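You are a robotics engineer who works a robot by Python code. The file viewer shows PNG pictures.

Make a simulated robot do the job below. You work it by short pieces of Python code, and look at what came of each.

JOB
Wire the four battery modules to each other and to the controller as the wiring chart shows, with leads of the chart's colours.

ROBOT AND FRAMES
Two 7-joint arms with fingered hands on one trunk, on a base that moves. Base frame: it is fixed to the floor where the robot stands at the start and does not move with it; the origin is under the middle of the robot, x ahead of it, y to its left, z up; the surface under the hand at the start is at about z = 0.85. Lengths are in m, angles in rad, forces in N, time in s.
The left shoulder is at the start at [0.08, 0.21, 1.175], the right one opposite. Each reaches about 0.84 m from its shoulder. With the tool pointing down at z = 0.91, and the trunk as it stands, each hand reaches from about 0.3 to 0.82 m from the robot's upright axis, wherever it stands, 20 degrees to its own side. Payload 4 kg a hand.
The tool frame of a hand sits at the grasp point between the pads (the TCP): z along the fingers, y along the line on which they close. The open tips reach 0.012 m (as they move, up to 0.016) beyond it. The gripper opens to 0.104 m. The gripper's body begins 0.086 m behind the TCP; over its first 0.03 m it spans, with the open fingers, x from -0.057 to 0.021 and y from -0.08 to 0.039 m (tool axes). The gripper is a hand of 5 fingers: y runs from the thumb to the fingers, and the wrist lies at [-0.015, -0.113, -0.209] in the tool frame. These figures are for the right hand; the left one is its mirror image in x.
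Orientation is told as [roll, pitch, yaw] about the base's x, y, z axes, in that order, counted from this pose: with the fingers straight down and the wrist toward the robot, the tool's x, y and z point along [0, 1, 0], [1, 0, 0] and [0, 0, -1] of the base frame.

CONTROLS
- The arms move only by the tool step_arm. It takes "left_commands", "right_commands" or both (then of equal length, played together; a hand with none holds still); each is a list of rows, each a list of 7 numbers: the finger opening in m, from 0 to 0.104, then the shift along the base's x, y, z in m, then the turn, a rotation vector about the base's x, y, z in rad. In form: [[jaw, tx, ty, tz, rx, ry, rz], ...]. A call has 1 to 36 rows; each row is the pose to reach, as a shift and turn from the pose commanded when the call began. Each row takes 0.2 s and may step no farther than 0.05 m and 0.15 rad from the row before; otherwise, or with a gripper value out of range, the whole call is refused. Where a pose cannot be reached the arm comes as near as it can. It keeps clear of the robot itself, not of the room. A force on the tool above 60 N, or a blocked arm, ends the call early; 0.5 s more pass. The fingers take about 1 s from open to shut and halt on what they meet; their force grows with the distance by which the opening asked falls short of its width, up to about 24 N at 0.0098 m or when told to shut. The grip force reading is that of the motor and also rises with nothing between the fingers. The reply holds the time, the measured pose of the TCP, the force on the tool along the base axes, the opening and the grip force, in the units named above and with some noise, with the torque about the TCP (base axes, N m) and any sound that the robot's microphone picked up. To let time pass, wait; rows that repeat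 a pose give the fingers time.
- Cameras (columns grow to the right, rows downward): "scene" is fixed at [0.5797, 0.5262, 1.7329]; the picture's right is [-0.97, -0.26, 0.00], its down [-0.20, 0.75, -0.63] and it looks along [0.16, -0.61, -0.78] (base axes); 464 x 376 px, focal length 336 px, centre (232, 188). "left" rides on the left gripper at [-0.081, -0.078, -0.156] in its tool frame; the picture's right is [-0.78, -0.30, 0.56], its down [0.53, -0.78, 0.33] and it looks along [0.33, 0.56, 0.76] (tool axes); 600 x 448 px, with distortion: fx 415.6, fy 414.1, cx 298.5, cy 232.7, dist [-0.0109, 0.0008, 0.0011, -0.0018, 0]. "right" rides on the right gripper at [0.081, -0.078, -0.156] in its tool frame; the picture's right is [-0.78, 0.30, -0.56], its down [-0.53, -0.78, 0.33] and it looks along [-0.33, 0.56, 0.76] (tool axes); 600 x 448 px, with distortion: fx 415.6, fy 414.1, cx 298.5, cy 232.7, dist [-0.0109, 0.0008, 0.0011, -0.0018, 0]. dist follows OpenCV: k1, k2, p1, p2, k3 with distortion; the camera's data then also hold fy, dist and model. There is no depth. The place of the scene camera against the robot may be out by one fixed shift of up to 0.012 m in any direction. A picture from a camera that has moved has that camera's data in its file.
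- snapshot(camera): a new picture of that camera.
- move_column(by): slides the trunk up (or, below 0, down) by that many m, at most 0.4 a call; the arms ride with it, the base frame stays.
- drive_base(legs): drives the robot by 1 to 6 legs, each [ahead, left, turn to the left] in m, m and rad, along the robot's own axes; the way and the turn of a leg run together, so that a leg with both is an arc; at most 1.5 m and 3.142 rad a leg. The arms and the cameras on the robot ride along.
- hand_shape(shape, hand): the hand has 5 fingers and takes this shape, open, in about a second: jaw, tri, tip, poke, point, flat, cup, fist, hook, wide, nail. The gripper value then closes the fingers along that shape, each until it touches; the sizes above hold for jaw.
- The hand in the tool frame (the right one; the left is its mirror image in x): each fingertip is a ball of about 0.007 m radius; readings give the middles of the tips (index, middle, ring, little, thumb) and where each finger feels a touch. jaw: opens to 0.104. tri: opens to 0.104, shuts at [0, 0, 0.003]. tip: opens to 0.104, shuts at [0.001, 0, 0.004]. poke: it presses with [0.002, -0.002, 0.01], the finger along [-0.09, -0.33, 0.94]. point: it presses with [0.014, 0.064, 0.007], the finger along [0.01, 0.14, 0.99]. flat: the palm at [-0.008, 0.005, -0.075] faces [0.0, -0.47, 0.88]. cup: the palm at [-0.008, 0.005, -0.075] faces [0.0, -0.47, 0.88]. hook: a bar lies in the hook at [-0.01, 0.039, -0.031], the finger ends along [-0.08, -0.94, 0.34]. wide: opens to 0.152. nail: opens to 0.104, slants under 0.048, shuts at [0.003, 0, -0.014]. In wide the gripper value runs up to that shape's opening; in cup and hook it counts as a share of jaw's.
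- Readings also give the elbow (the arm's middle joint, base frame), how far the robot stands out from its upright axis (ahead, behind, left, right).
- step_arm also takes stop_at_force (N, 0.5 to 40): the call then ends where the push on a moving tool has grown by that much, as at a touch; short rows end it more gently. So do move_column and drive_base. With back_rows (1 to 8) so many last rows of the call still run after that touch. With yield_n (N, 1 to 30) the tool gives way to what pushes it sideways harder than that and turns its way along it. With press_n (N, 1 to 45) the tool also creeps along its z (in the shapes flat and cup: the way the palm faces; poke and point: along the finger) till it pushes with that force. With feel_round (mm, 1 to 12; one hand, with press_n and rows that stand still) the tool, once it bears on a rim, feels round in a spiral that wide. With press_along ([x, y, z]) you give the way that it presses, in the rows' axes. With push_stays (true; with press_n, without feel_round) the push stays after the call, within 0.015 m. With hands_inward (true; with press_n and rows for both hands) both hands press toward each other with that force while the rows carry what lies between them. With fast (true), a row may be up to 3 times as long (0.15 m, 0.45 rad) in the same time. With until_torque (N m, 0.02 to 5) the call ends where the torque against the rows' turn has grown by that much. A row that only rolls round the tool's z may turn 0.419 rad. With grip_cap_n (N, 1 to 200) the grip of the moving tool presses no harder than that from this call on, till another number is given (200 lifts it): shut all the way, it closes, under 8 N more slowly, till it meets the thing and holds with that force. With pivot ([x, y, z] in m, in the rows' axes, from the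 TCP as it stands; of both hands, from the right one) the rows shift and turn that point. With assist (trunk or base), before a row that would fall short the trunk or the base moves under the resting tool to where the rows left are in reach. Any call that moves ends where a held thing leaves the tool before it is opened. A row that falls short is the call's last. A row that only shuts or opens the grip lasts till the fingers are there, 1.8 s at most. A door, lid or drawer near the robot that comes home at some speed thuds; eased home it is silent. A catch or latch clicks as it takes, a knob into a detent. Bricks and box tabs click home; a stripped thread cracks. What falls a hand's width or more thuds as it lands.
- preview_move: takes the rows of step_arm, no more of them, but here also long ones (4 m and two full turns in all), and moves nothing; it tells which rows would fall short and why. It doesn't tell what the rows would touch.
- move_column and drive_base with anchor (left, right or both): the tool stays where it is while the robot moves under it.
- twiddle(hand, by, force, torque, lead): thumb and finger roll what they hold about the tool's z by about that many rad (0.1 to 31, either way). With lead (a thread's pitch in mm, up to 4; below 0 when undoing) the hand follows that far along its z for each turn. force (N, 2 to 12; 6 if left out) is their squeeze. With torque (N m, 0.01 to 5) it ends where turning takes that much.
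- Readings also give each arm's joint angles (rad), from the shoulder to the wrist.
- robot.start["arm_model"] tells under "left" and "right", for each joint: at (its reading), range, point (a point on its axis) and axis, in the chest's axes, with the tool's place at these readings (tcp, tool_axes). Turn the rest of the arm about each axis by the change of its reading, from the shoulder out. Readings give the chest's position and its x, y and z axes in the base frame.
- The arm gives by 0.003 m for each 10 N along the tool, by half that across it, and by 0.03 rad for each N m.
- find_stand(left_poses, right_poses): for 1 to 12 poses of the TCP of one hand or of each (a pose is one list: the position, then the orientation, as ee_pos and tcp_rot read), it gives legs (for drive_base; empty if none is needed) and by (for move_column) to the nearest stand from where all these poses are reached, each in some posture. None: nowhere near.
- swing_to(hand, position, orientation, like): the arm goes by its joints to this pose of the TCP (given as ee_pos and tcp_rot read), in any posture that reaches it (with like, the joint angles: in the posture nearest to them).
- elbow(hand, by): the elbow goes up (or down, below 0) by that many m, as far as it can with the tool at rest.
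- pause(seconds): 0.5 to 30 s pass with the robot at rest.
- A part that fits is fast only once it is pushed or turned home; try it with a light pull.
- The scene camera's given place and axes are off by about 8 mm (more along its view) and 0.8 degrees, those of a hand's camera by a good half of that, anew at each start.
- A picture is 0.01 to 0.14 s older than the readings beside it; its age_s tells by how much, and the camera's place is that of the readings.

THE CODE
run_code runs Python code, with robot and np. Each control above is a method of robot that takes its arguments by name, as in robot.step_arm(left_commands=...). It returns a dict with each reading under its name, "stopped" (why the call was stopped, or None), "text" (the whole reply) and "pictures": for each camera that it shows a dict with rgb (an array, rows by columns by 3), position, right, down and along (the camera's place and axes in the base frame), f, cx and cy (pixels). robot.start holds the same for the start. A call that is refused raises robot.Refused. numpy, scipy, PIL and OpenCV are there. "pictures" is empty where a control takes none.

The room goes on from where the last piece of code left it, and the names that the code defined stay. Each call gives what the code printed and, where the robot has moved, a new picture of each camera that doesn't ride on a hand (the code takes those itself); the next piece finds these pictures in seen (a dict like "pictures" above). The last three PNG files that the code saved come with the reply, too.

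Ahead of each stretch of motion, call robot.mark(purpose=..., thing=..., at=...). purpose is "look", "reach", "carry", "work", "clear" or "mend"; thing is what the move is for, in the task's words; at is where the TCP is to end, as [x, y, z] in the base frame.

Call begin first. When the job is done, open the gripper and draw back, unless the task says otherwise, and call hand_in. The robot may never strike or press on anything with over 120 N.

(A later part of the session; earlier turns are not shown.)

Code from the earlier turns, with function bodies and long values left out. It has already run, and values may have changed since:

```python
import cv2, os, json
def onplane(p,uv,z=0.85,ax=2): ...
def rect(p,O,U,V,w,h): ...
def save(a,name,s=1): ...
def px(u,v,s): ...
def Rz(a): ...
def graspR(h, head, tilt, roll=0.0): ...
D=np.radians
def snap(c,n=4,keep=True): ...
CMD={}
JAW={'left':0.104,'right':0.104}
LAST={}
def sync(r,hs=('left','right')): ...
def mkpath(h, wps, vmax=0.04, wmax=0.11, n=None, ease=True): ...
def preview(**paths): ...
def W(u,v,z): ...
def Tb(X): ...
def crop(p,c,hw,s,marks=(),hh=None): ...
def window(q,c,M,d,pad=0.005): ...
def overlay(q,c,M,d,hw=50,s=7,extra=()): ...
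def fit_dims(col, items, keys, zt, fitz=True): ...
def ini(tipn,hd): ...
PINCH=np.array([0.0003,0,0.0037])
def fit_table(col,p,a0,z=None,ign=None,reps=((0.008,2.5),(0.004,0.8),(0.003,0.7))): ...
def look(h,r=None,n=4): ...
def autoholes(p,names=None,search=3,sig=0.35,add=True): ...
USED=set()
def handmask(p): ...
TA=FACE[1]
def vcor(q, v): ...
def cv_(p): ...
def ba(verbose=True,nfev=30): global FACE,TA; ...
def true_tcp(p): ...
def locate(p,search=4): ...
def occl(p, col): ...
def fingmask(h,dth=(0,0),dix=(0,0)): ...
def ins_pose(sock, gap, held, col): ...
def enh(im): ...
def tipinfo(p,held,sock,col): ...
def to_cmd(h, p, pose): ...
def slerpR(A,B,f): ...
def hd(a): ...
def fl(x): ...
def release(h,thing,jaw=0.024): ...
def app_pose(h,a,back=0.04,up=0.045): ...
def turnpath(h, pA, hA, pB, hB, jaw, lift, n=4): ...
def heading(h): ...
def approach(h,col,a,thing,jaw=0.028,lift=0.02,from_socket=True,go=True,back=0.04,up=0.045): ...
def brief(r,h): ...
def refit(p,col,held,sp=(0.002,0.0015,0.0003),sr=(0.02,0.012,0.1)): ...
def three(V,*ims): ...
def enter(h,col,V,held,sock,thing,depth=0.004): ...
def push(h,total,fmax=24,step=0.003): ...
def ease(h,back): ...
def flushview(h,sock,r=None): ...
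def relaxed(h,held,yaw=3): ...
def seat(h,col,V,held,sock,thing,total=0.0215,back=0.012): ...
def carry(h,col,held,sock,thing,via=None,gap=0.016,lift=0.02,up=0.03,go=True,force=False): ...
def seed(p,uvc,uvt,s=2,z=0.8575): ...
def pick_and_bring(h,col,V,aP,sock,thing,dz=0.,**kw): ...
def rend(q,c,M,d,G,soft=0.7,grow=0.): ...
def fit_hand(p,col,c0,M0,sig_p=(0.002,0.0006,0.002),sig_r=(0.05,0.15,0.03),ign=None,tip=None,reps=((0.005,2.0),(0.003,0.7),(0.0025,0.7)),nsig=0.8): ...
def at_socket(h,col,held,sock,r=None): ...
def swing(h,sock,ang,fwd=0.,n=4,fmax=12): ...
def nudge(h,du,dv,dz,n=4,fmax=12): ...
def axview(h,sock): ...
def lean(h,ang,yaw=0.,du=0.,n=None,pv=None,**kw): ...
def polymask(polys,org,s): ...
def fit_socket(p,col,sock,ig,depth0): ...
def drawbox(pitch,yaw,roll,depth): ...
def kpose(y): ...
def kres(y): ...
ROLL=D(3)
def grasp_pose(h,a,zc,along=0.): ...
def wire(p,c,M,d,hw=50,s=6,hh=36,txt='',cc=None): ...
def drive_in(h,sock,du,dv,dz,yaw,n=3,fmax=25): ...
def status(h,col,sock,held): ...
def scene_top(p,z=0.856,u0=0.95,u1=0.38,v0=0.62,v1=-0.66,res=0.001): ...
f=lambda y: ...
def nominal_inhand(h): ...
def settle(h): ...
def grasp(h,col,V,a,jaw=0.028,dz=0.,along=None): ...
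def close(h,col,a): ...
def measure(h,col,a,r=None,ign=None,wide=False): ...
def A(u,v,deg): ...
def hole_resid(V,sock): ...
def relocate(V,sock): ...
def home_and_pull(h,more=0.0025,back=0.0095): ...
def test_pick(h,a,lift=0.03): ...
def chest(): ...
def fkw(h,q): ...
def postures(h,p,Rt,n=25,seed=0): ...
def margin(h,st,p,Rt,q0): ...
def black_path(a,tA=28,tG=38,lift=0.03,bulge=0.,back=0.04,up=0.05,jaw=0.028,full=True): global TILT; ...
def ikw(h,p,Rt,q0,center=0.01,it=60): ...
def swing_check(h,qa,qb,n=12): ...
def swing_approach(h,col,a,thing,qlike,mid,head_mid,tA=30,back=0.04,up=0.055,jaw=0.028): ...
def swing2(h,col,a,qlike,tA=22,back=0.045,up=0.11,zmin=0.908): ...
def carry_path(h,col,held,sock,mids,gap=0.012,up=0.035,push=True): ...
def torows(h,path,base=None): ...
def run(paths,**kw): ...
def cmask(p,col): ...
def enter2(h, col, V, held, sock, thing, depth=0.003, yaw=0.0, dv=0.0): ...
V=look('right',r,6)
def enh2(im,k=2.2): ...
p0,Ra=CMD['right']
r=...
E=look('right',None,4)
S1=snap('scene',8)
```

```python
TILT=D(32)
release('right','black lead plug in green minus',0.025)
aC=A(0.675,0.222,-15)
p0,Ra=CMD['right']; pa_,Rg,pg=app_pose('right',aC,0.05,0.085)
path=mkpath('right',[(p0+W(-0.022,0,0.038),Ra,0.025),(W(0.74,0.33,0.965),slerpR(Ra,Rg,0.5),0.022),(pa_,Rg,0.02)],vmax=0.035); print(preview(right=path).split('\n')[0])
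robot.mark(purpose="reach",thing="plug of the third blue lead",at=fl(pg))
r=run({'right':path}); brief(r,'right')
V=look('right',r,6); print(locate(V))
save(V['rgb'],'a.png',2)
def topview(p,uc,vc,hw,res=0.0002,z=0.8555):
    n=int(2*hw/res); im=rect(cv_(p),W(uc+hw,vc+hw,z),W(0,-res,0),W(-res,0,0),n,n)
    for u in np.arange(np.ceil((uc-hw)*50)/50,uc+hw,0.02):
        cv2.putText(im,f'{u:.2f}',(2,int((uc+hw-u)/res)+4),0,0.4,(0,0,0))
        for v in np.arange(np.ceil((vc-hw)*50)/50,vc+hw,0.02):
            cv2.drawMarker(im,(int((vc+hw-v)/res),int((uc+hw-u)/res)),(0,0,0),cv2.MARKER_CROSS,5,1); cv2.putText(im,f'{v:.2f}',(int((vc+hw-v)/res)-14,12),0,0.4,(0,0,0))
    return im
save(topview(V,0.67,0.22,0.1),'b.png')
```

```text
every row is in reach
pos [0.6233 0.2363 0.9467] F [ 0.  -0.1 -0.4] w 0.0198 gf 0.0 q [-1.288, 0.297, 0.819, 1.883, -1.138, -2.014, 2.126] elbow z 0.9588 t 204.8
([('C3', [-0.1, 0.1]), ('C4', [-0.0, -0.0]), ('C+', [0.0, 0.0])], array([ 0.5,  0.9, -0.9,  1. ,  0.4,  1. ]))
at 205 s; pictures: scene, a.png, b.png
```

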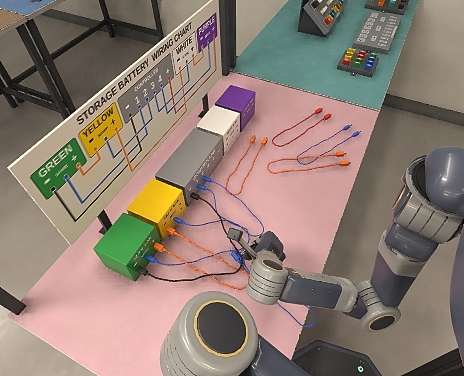

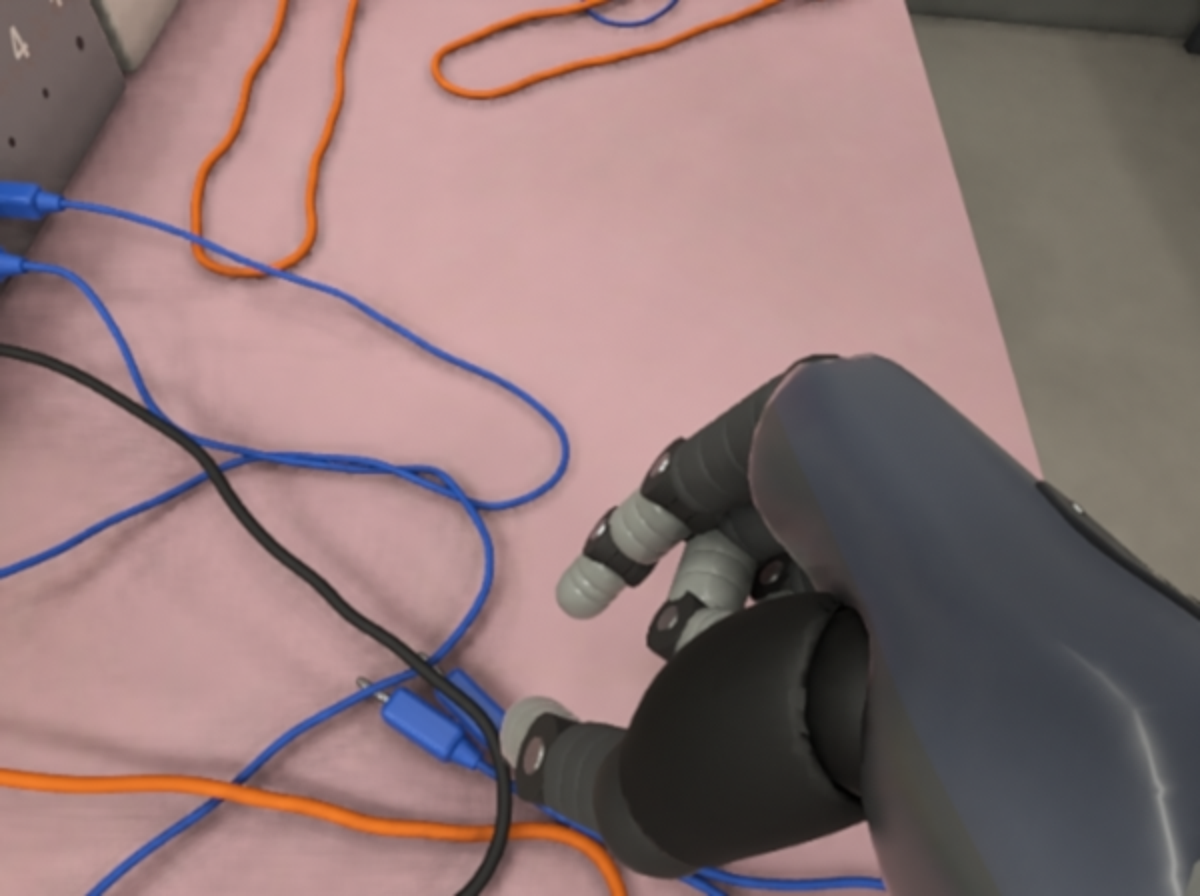

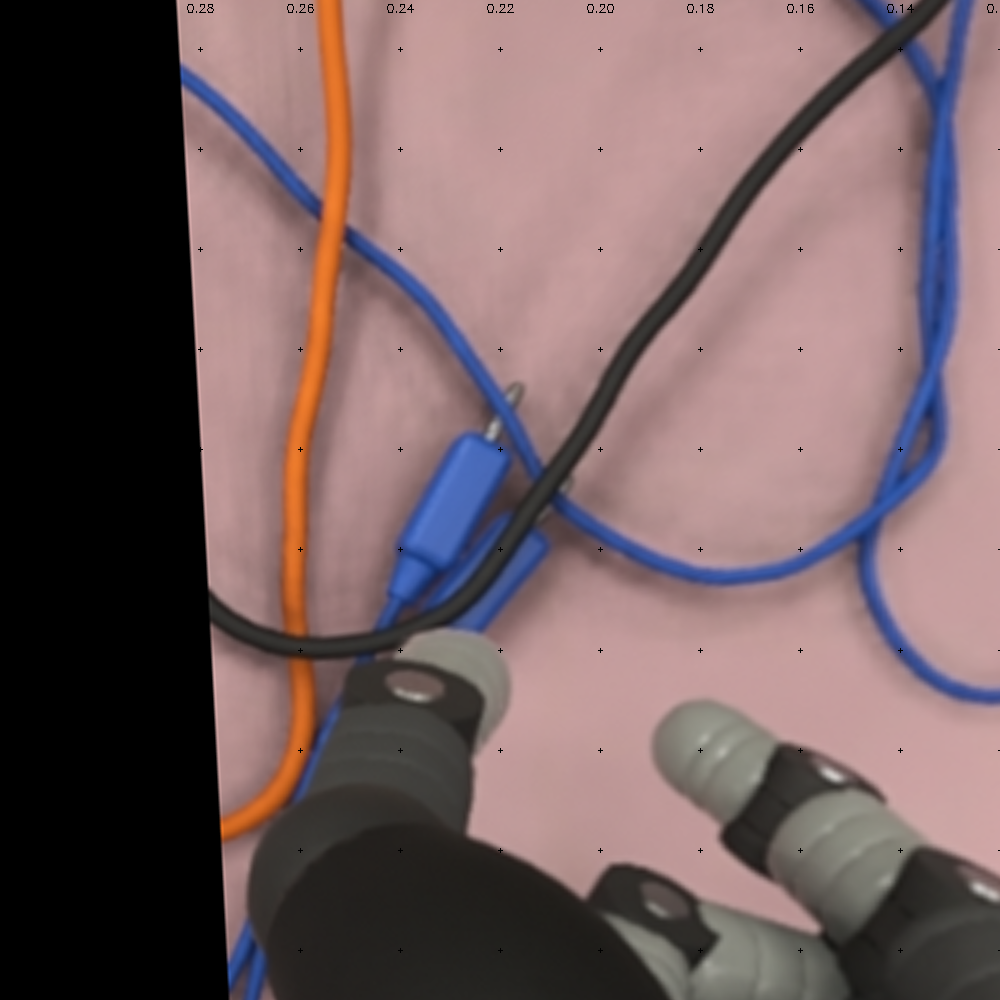

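```python
S1=snap('scene',8); save(scene_top(S1,u0=0.8,u1=0.38,v0=0.5,v1=-0.1,res=0.0005),'a.png')
p0,Ra=CMD['right']
for tl in (25,15,5):
    R1=graspR('right',TA+D(-12),D(tl),ROLL); R2=graspR('right',TA+D(55),D(tl),ROLL)
    path=mkpath('right',[(W(0.545,0.277,0.91),R1,0.025),(W(0.565,0.272,0.862),R1,0.025),(W(0.53,0.24,0.875),slerpR(R1,R2,0.3),0),(W(0.49,0.07,0.875),R2,0)])
    print(tl,len(path),preview(right=path).split('\n')[0][:250])
    print([(round(float(o[0]),2),np.round(o[1],2).tolist(),np.round(o[2],2).tolist()) for o in postures('right',W(0.565,0.272,0.862),R1,14)[:3]])
print(Tb(LAST['right_elbow']))
```

```text
25 16 right hand would fall short: row 8, 9, 10, 11, 12, 13, 14, 15, 16 (row 8: the arm would meet the robot's body; short by 0.006 m and 0.035 rad; another posture of the arm reaches the last pose; with assist the robot looks for a place from which the ro
[(0.38, [1.2, -0.77, -1.33, 1.78, 1.69, 1.48, -0.96], [0.19, 0.35, 1.04]), (0.32, [0.09, 1.41, -2.25, 1.78, -1.85, 1.67, 0.79], [0.61, 0.18, 1.22]), (0.31, [0.08, 1.42, -2.26, 1.78, 1.3, -1.66, -2.35], [0.61, 0.18, 1.22])]
15 16 right hand would fall short: row 11, 12, 13, 14, 15, 16 (row 11: the arm would meet the robot's body; short by 0.02 m and 0.105 rad; another posture of the arm reaches the last pose; with assist the robot looks for a place from which the rows are in 
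[(0.37, [0.18, 1.45, -2.2, 1.76, 1.38, -1.62, -2.57], [0.61, 0.15, 1.23]), (0.36, [0.19, 1.42, -2.18, 1.76, -1.79, 1.65, 0.57], [0.61, 0.14, 1.22]), (0.34, [-1.45, 1.47, 2.23, 1.76, 1.02, 0.85, -1.02], [0.29, 0.47, 1.23])]
5 18 right hand would fall short: row 15, 16, 17, 18 (row 15: joint 3 at its end (1 is at the shoulder); short by 0.007 m and 0.035 rad; another posture of the arm reaches the last pose; with assist the robot looks for a place from which the rows are in r
[(0.45, [-1.42, 1.36, 2.06, 1.71, 1.21, 1.11, -1.29], [0.29, 0.47, 1.2]), (0.36, [0.28, 1.42, -2.12, 1.71, -1.71, 1.65, 0.34], [0.61, 0.12, 1.22]), (0.35, [-1.52, 1.14, 1.89, 1.71, -1.7, -1.34, 1.79], [0.27, 0.45, 1.13])]
[0.309  0.2484 0.9588]
at 205 s; pictures: scene, a.png
```

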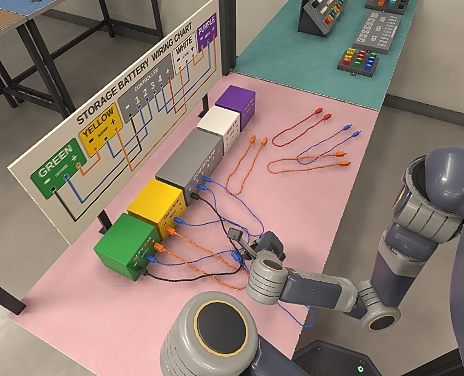

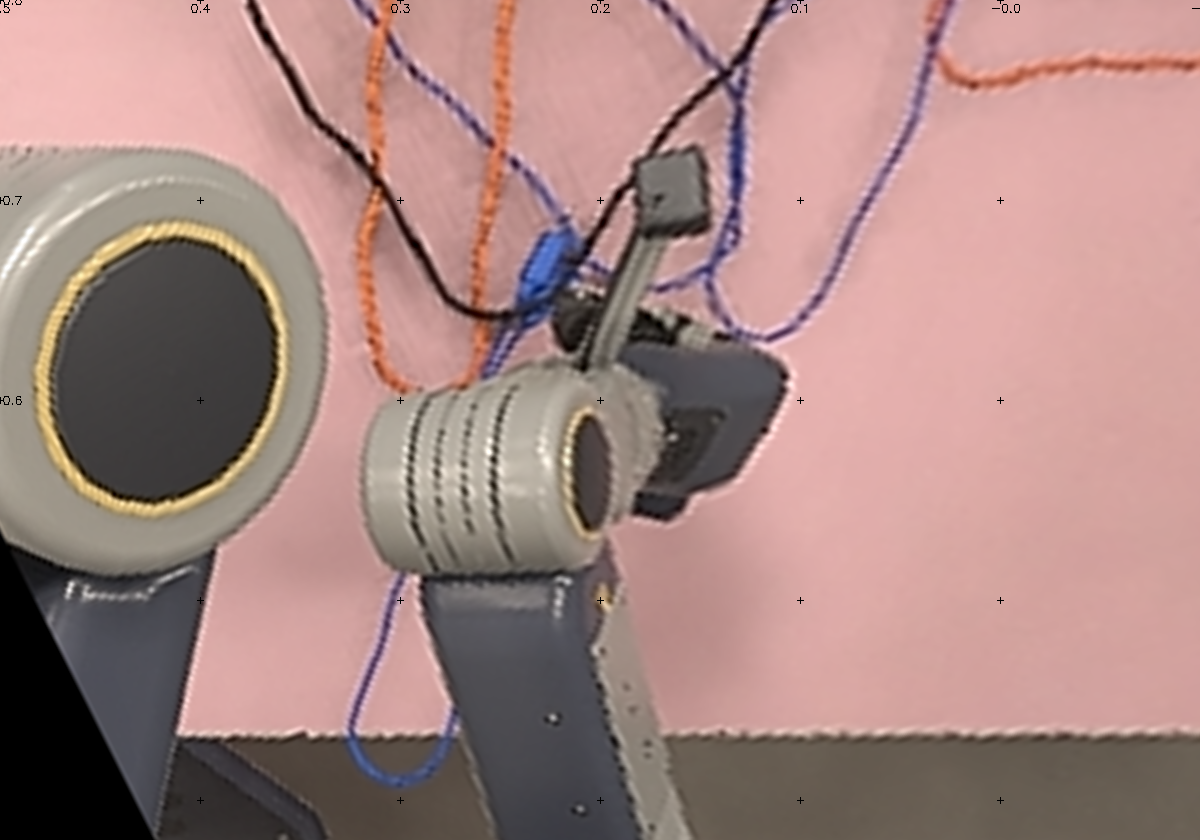

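```python
R1=graspR('right',TA+D(-14),D(14),D(6))
path=mkpath('right',[(W(0.553,0.272,0.902),R1,0.026)],vmax=0.03); 
print(preview(right=path+[(W(0.572,0.267,0.861),R1,0.026),(W(0.545,0.26,0.872),R1,0)]).split('\n')[0])
robot.mark(purpose="mend",thing="draw the third blue lead out from under the black cord",at=fl(W(0.572,0.267,0.862)))
r=run({'right':path}); brief(r,'right')
V=look('right',r,6); save(V['rgb'],'a.png',1.5); save(topview(V,0.61,0.25,0.08,z=0.852),'b.png'); print(Tb(r['right_elbow']))
```

```text
every row is in reach
pos [0.5528 0.2724 0.8997] F [-0.6  0.3 -0.6] w 0.0227 gf 0.0 q [-1.74, 0.487, 1.368, 1.899, -1.157, -2.009, 1.99] elbow z 0.9822 t 206.3
[0.2478 0.2988 0.9822]
at 206 s; pictures: scene, a.png, b.png
```

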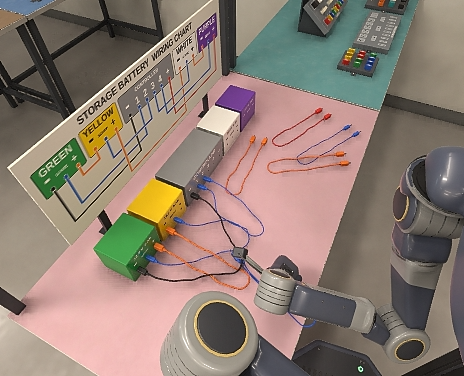

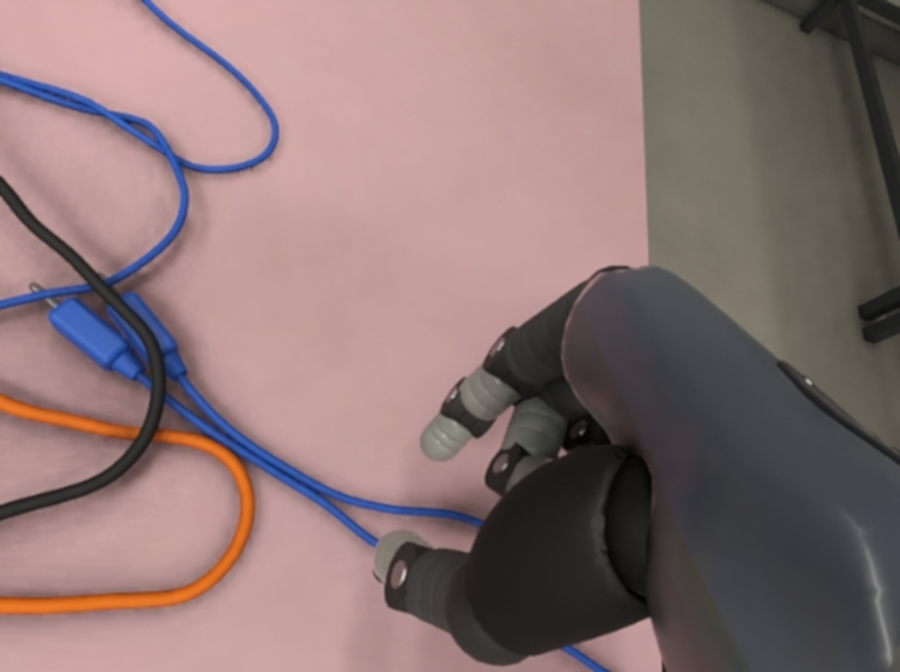

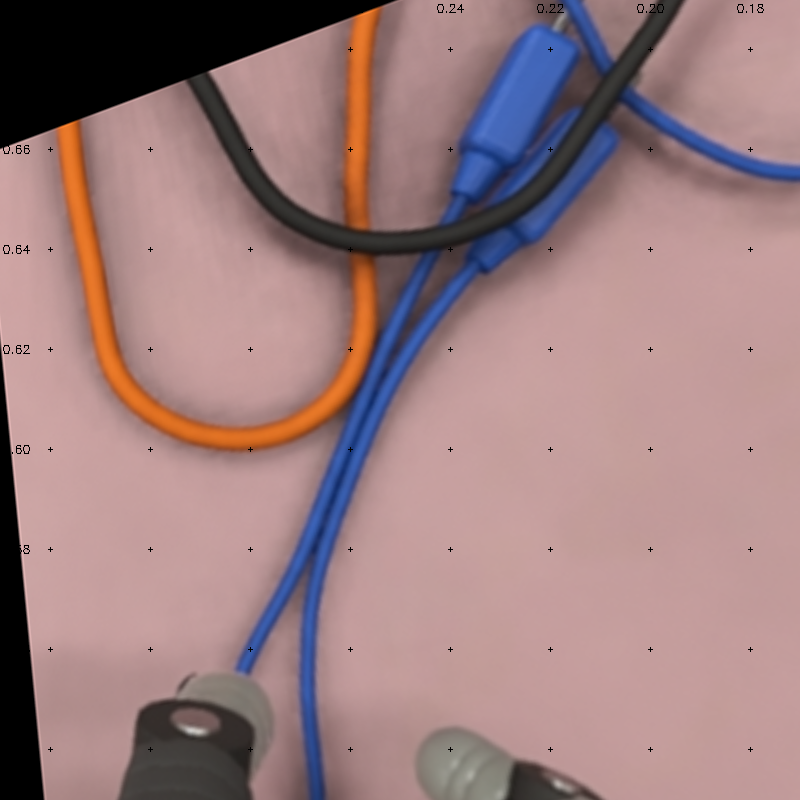

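```python
off=CMD['right'][0]-V['tp']; off[2]=0; off*=0.5
R1=graspR('right',TA+D(-17),D(14),D(6)); pc=W(0.5775,0.268,0)+off-R1@PINCH
path=mkpath('right',[(np.r_[pc[:2],0.878],R1,0.024),(np.r_[pc[:2],0.866],R1,0.024)],vmax=0.02)
r=run({'right':path})
r=run({'right':[(np.r_[pc[:2],z],R1,0.024) for z in (0.8645,0.863,0.862,0.861,0.860,0.859,0.858)]},stop_at_force=2); brief(r,'right')
E=look('right',r,3); im1=crop(E,(285,328),75,6,hh=50)
r=robot.step_arm(right_commands=[[0,0,0,0,0,0,0]]); JAW['right']=0; sync(r,()); brief(r,'right'); print(r['right_fingertips']); settle('right')
E=look('right',r,3); save(np.vstack([im1,crop(E,(285,328),75,6,hh=50)]),'a.png')
```

```text
STOPPED stopped in row 3 (right hand): the force on the tool changed by as much as was asked; the commanded pose now lies on the row's line, as far along as the tool got
pos [0.5765 0.2684 0.864 ] F [-0.1 -0.6  1.7] w 0.0223 gf 0.1 q [-1.67, 0.661, 1.557, 1.759, -1.265, -1.749, 2.005] elbow z 1.0133 t 208.6
   right_touch: [[-0.0055, 0.0205, 0.012], -, -, -, -]
   stopped in row 3 (right hand): the force on the tool changed by as much as was asked; the commanded pose now lies on the row's line, as far along as the tool got
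pos [0.5766 0.2683 0.8637] F [0.  0.  0.6] w 0.0 gf 23.9 q [-1.67, 0.66, 1.557, 1.759, -1.264, -1.747, 2.005] elbow z 1.0171 t 210.1
[[0.002, 0.0029, 0.0043], [-0.0091, -0.0037, -0.0503], [-0.0247, -0.0073, -0.058], [-0.0356, -0.0079, -0.0633], [-0.0006, -0.006, 0.003]]
at 210 s; pictures: scene, a.png
```

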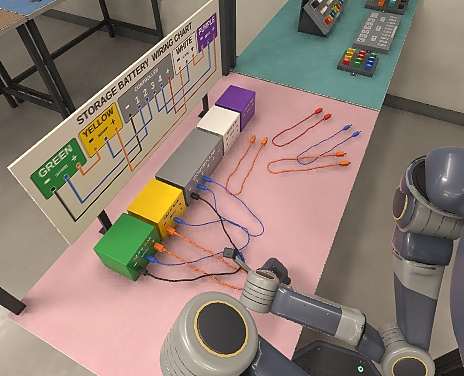

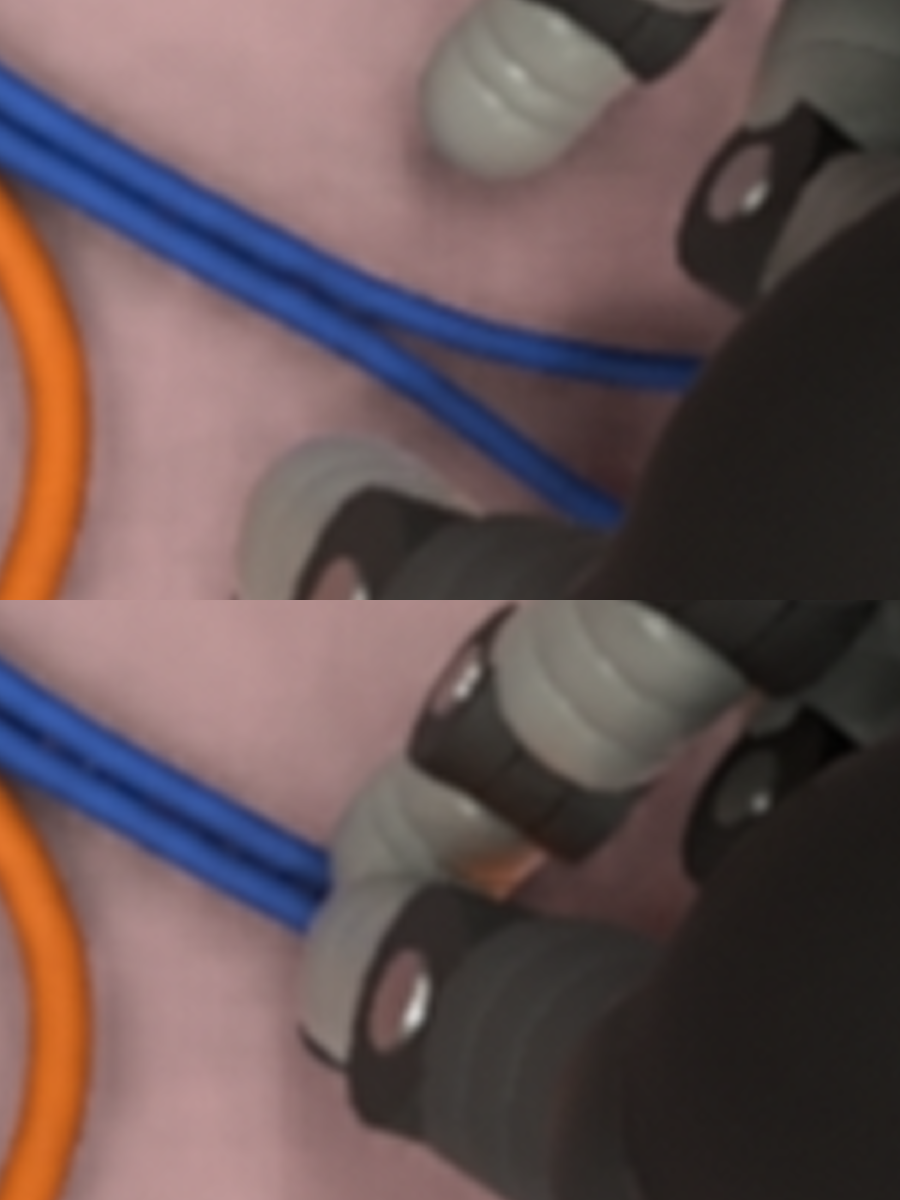

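```python
p0,Ra=CMD['right']
r=run({'right':[(p0+np.array([0,0,-z]),Ra,0) for z in (0.001,0.002,0.0025)]}); brief(r,'right'); print(r['right_fingertips'])
V0=look('right',r,3)
p0,Ra=CMD['right']; dv=-hd(TA+D(-12))
r=run({'right':[(p0+dv*s,Ra,0) for s in (0.006,0.014,0.02)]}); brief(r,'right')
V=look('right',r,3); save(np.hstack([topview(V0,0.61,0.25,0.07,z=0.852),topview(V,0.61,0.25,0.07,z=0.852)]),'a.png')
```

```text
pos [0.5768 0.2696 0.8636] F [ 0.5 -0.6  2.1] w 0.0 gf 23.9 q [-1.672, 0.658, 1.56, 1.754, -1.26, -1.744, 2.011] elbow z 1.0121 t 211.2
[[0.0025, 0.0012, 0.0032], [-0.0089, -0.0016, -0.0582], [-0.0254, -0.0049, -0.064], [-0.0374, -0.006, -0.0692], [-0.0052, -0.004, 0.0017]]
pos [0.5563 0.2736 0.8621] F [-0.   1.2  1.2] w 0.0 gf 23.8 q [-1.773, 0.73, 1.669, 1.796, -1.319, -1.695, 2.025] elbow z 1.0243 t 212.4
at 212 s; pictures: scene, a.png
```

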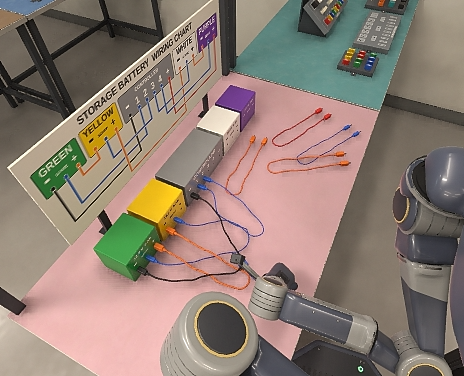

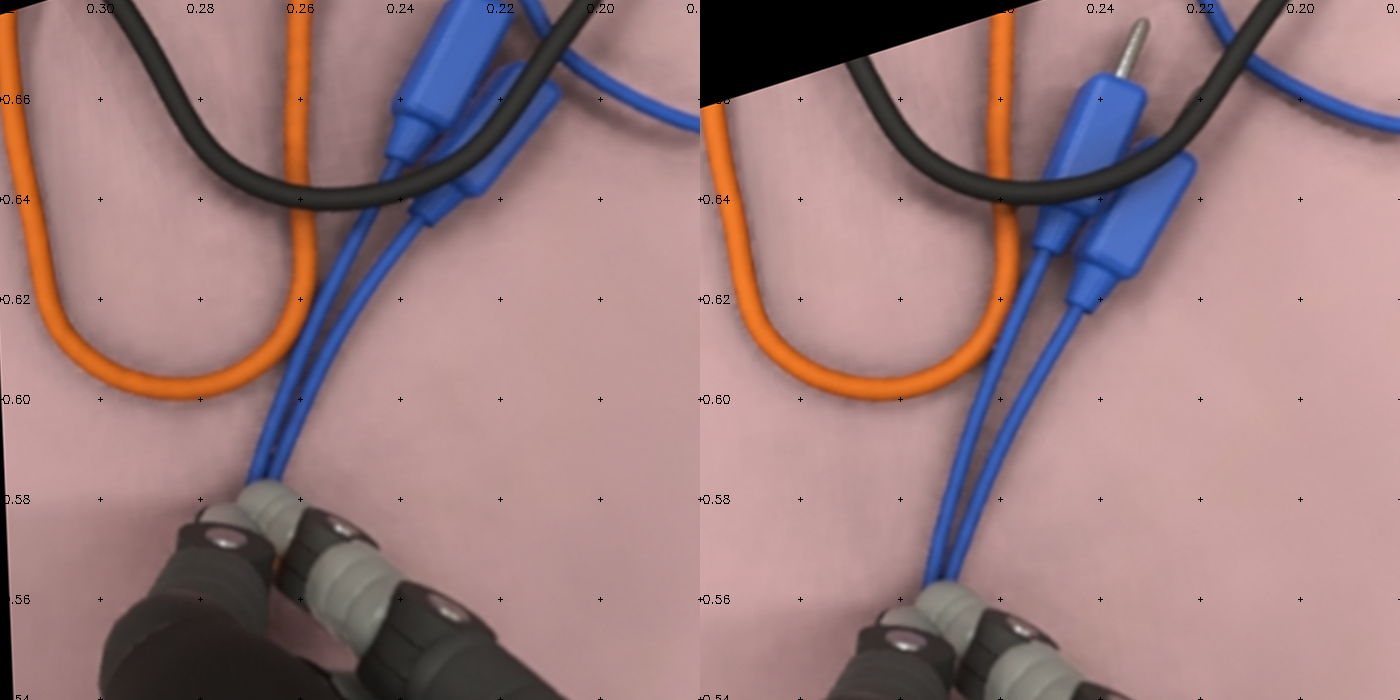

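```python
import inspect
p=snap('scene',8)
scene_top(p)
```

```text
at 212 s; pictures: none, as the robot has not moved
```

```python
p=snap('scene',8); save(scene_top(p),'a.png'); V=look('right'); save(V['rgb'],'b.png',1.5); save(p['rgb'],'c.png',2)
print(LAST['text'])
```

```text
time: 212.4
left_ee_pos: [0.6178, 0.7223, 1.1496]
left_tcp_rot: [0.006, 0.004, 0.299]
left_ft_force: [-0.1, -0.9, 0.4]
left_torque: [-0.02, -0.01, 0.03]
left_grip_width: 0.1036
left_gripper_force: 0.1
left_shape: jaw
left_fingertips: [[-0.0057, 0.0575, 0.0029], [0.0114, 0.0599, 0.0034], [0.0277, 0.0598, -0.0003], [0.0432, 0.0572, -0.0189], [-0.0003, -0.0594, 0.0016]]
left_joint angles: [-0.206, 1.852, 1.199, 2.143, -1.36, -1.745, -1.571]
left_elbow: [0.6377, 0.4355, 1.3268]
right_ee_pos: [0.5997, 0.1572, 0.8621]
right_tcp_rot: [0.245, 0.103, -2.069]
right_ft_force: [0.2, 1.2, 1.2]
right_torque: [-0.02, 0.01, 0.0]
right_grip_width: 0.0
right_gripper_force: 23.8
right_shape: tip
right_fingertips: [[0.0025, 0.0012, 0.0032], [-0.0092, -0.0022, -0.0594], [-0.0249, -0.0039, -0.0662], [-0.0367, -0.0055, -0.0697], [-0.0052, -0.004, 0.0017]]
right_joint angles: [-1.773, 0.73, 1.669, 1.796, -1.319, -1.695, 2.025]
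right_elbow: [0.2906, 0.3028, 1.0243]
right joints allow a turn about the tool's z of: [2.967, -0.175]
trunk travel left (down, up): [-0.625, 0.215]
robot x, y, heading: [0.2699, 0.3212, -0.049]
stands out: [0.435, 0.27, 0.488, 0.293]
chest position: [0.2737, 0.3194, 1.251]
chest axes: [[0.9988, -0.0485, -0.0019], [0.0485, 0.9988, -0.0009], [0.0019, 0.0008, 1.0]]
at 212 s; pictures: a.png, b.png, c.png
```

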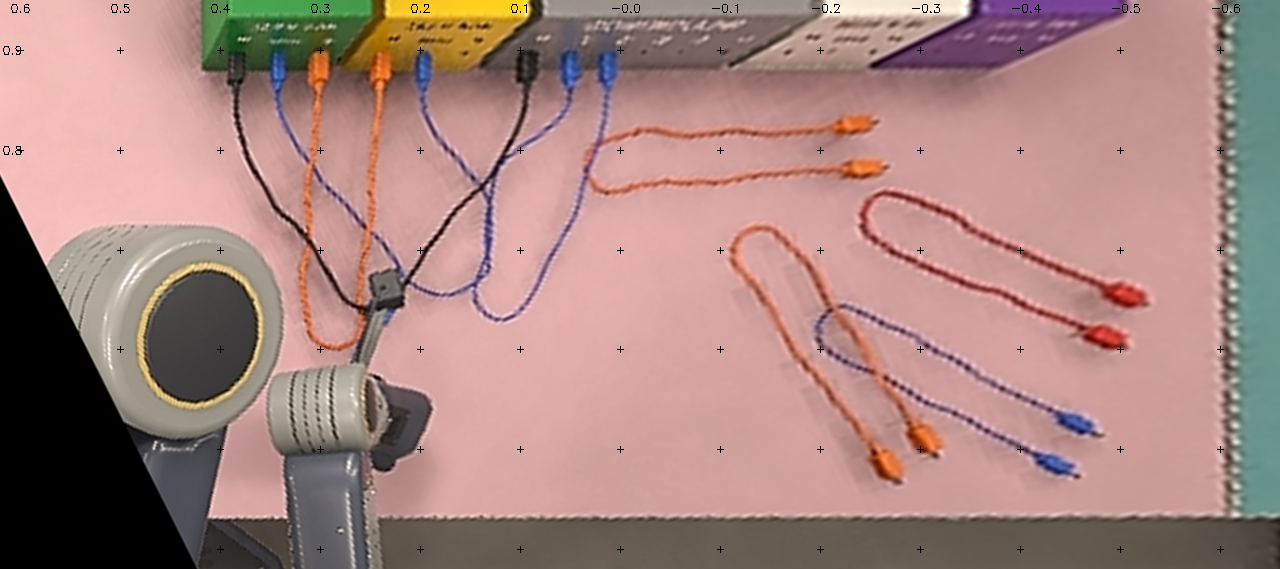

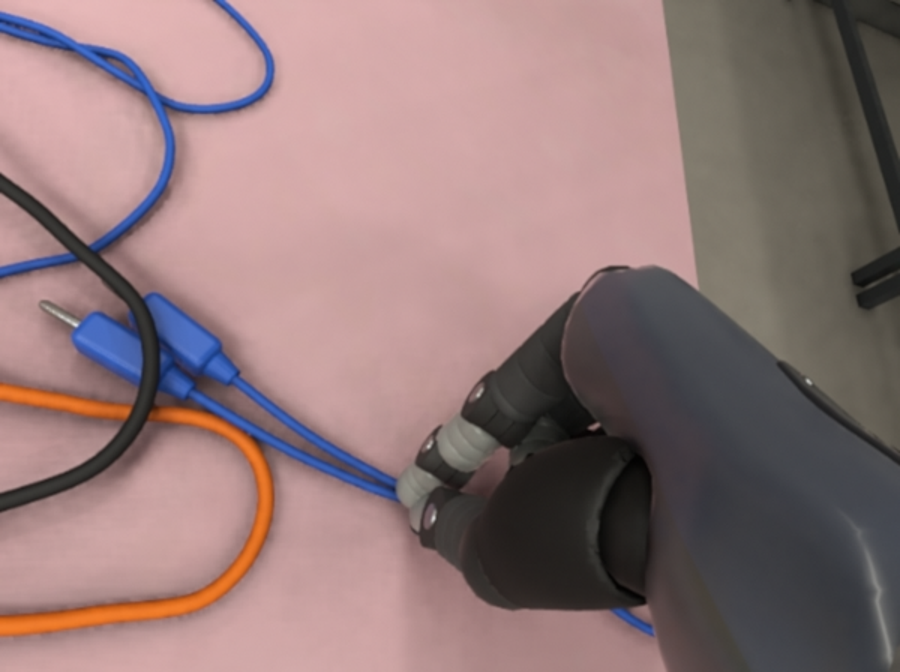

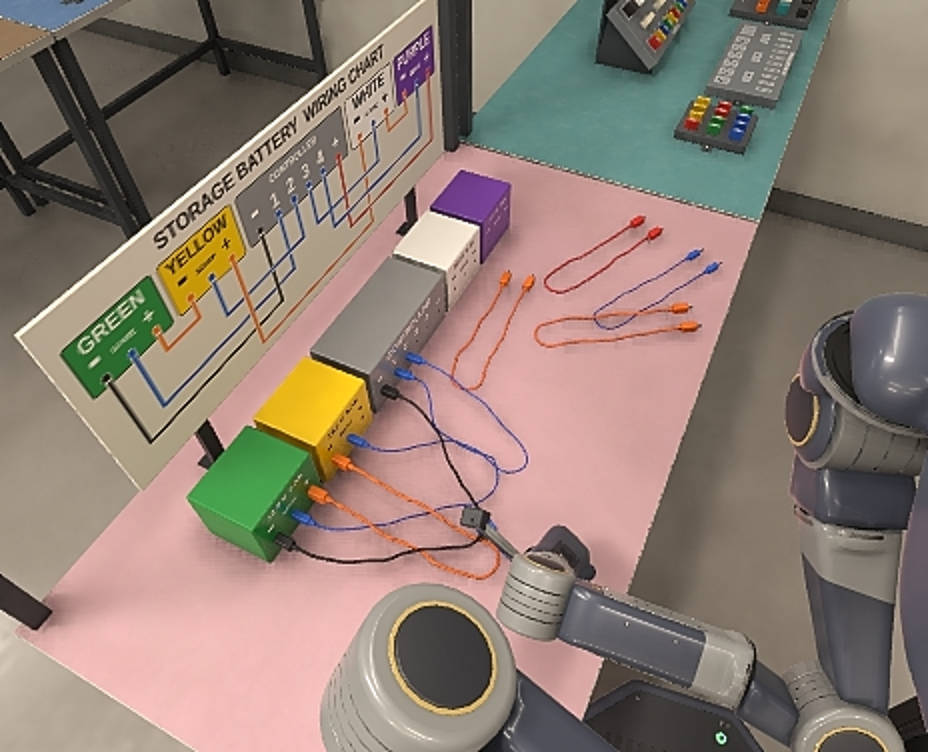

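```python
robot.mark(purpose="mend",thing="blue lead",at=fl(W(0.513,0.275,0.862)))
r=robot.drive_base(legs=[[-0.043,0.004,0]],stop_at_force=8); sync(r); brief(r,'right'); print(r['stopped'])
V=look('right'); save(V['rgb'],'b.png',1.5)
```

```text
pos [0.5134 0.2715 0.8624] F [-1.3  0.5  1.1] w 0.0 gf 23.8 q [-1.777, 0.73, 1.67, 1.796, -1.318, -1.695, 2.026] elbow z 1.0291 t 214.3
None
at 215 s; pictures: scene, b.png
```

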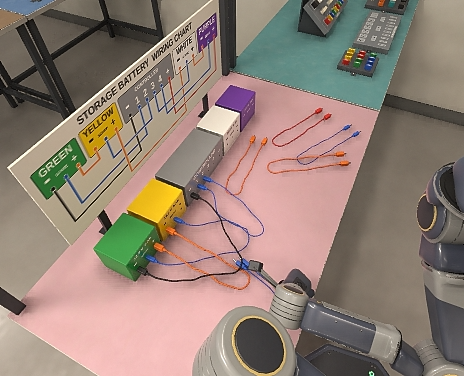

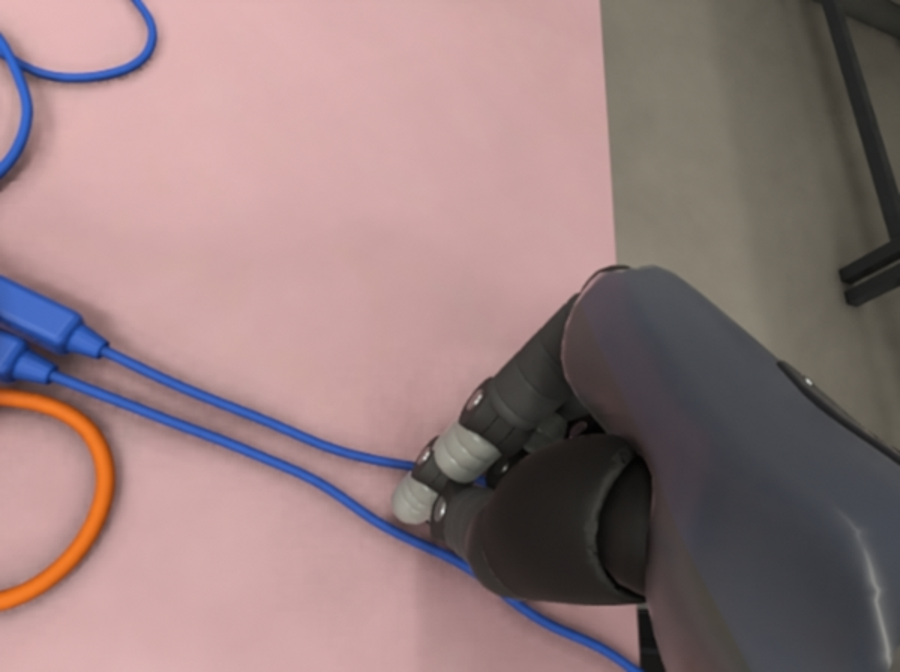

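```python
p=snap('scene',12); save(topview(p,0.56,0.25,0.18,res=0.0004),'a.png'); save(topview(V,0.55,0.26,0.14,res=0.0003),'b.png'); save(crop(p,(250,285),60,7),'c.png')
print(LAST['right_fingertips'], LAST['robot x, y, heading'])
```

```text
[[0.0034, -0.0057, 0.0013], [-0.0091, -0.0043, -0.0481], [-0.0254, -0.0068, -0.056], [-0.0365, -0.007, -0.0615], [-0.0072, 0.0012, 0.0007]] [0.2278, 0.3253, -0.051]
at 217 s; pictures: a.png, b.png, c.png
```

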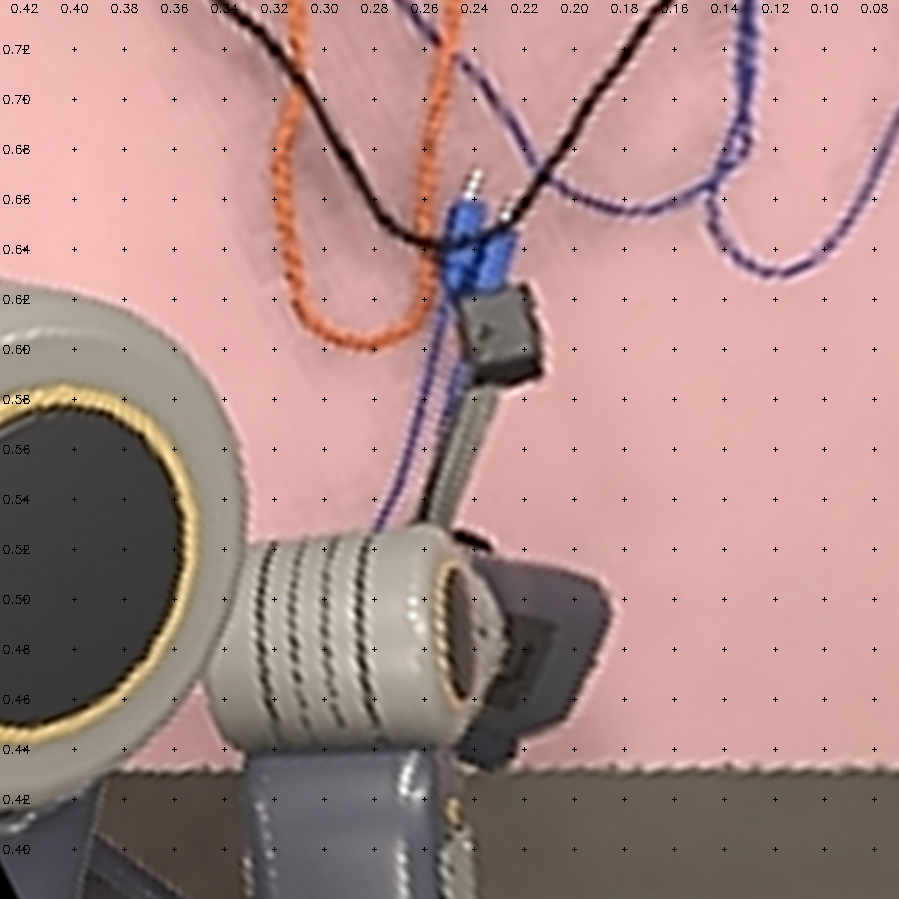

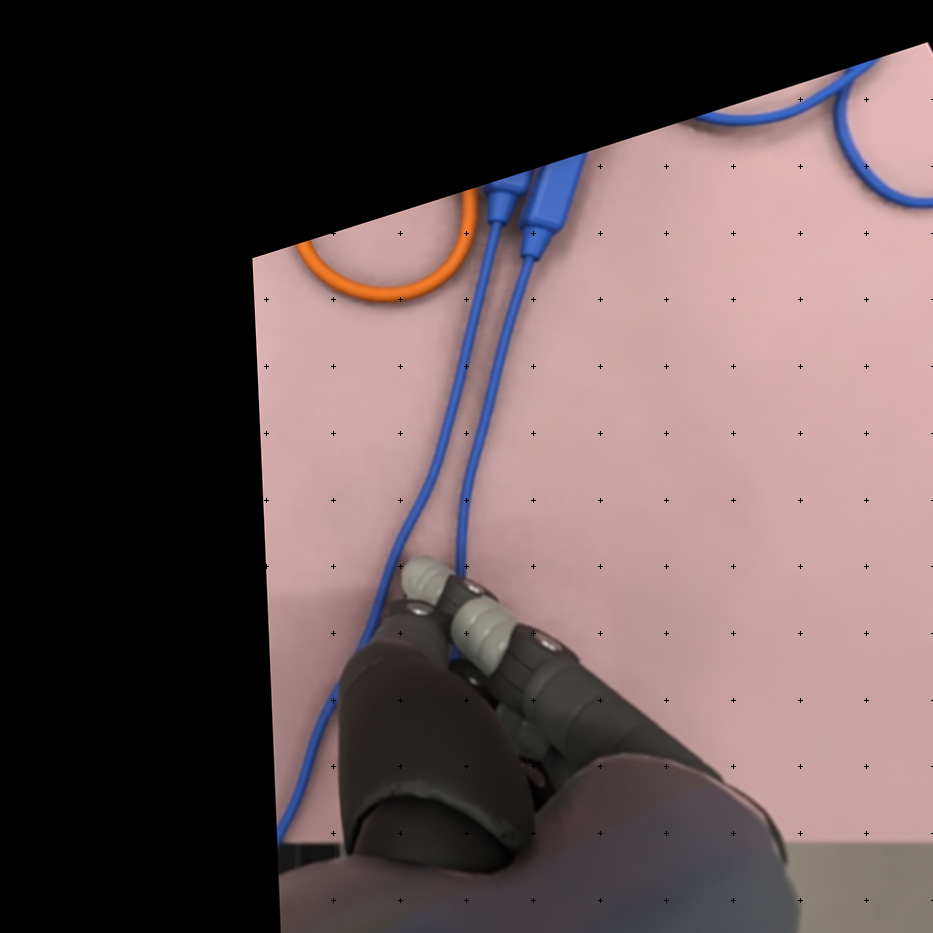

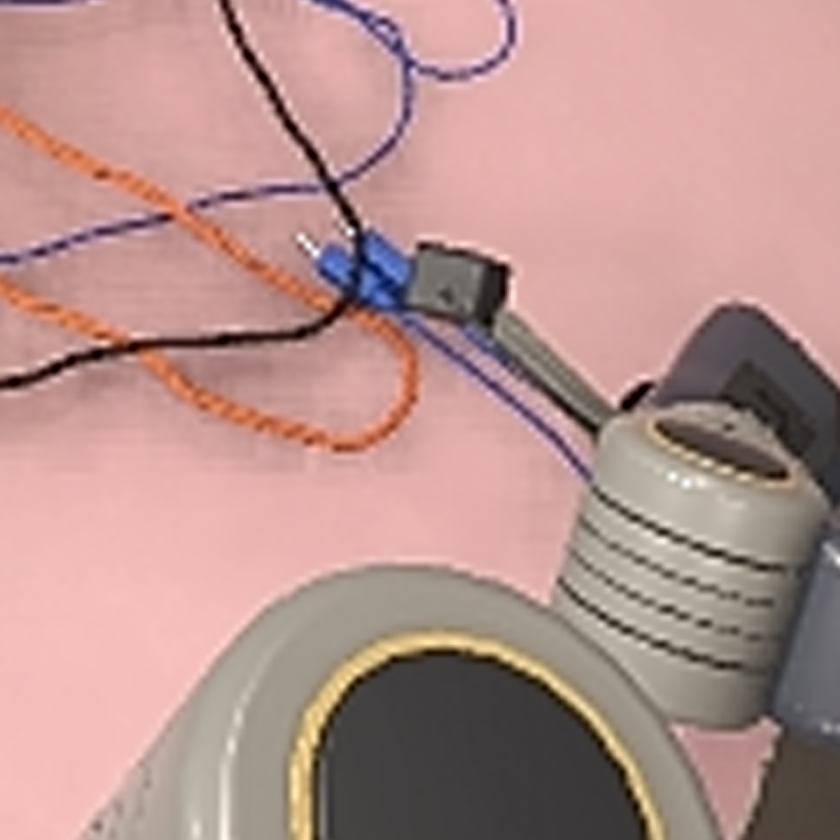

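```python
robot.mark(purpose="mend",thing="blue lead",at=fl(W(0.515,0.022,0.860)))
r=robot.step_arm(right_commands=[[0,0,0,0,0,0,0]]*3,press_n=2.0,press_along=[0,0,-1],push_stays=True); sync(r,('right',)); brief(r,'right')
r=robot.drive_base(legs=[[-0.036,-0.247,0]],stop_at_force=10); sync(r); brief(r,'right'); print(r['stopped'], r['robot x, y, heading'])
V=look('right'); save(V['rgb'],'b.png',1.5); p=snap('scene',8); save(scene_top(p),'a.png')
```

```text
pos [0.5142 0.2718 0.862 ] F [ 0.5 -0.7  1.8] w 0.0 gf 23.6 q [-1.775, 0.728, 1.67, 1.792, -1.318, -1.693, 2.03] elbow z 1.0291 t 218.2
pos [0.5154 0.0213 0.8597] F [ 0.4 -0.2 -0.2] w 0.0 gf 23.7 q [-1.778, 0.726, 1.676, 1.792, -1.314, -1.691, 2.03] elbow z 1.0257 t 223.9
None [0.1816, 0.0805, -0.05]
at 225 s; pictures: scene, b.png, a.png
```

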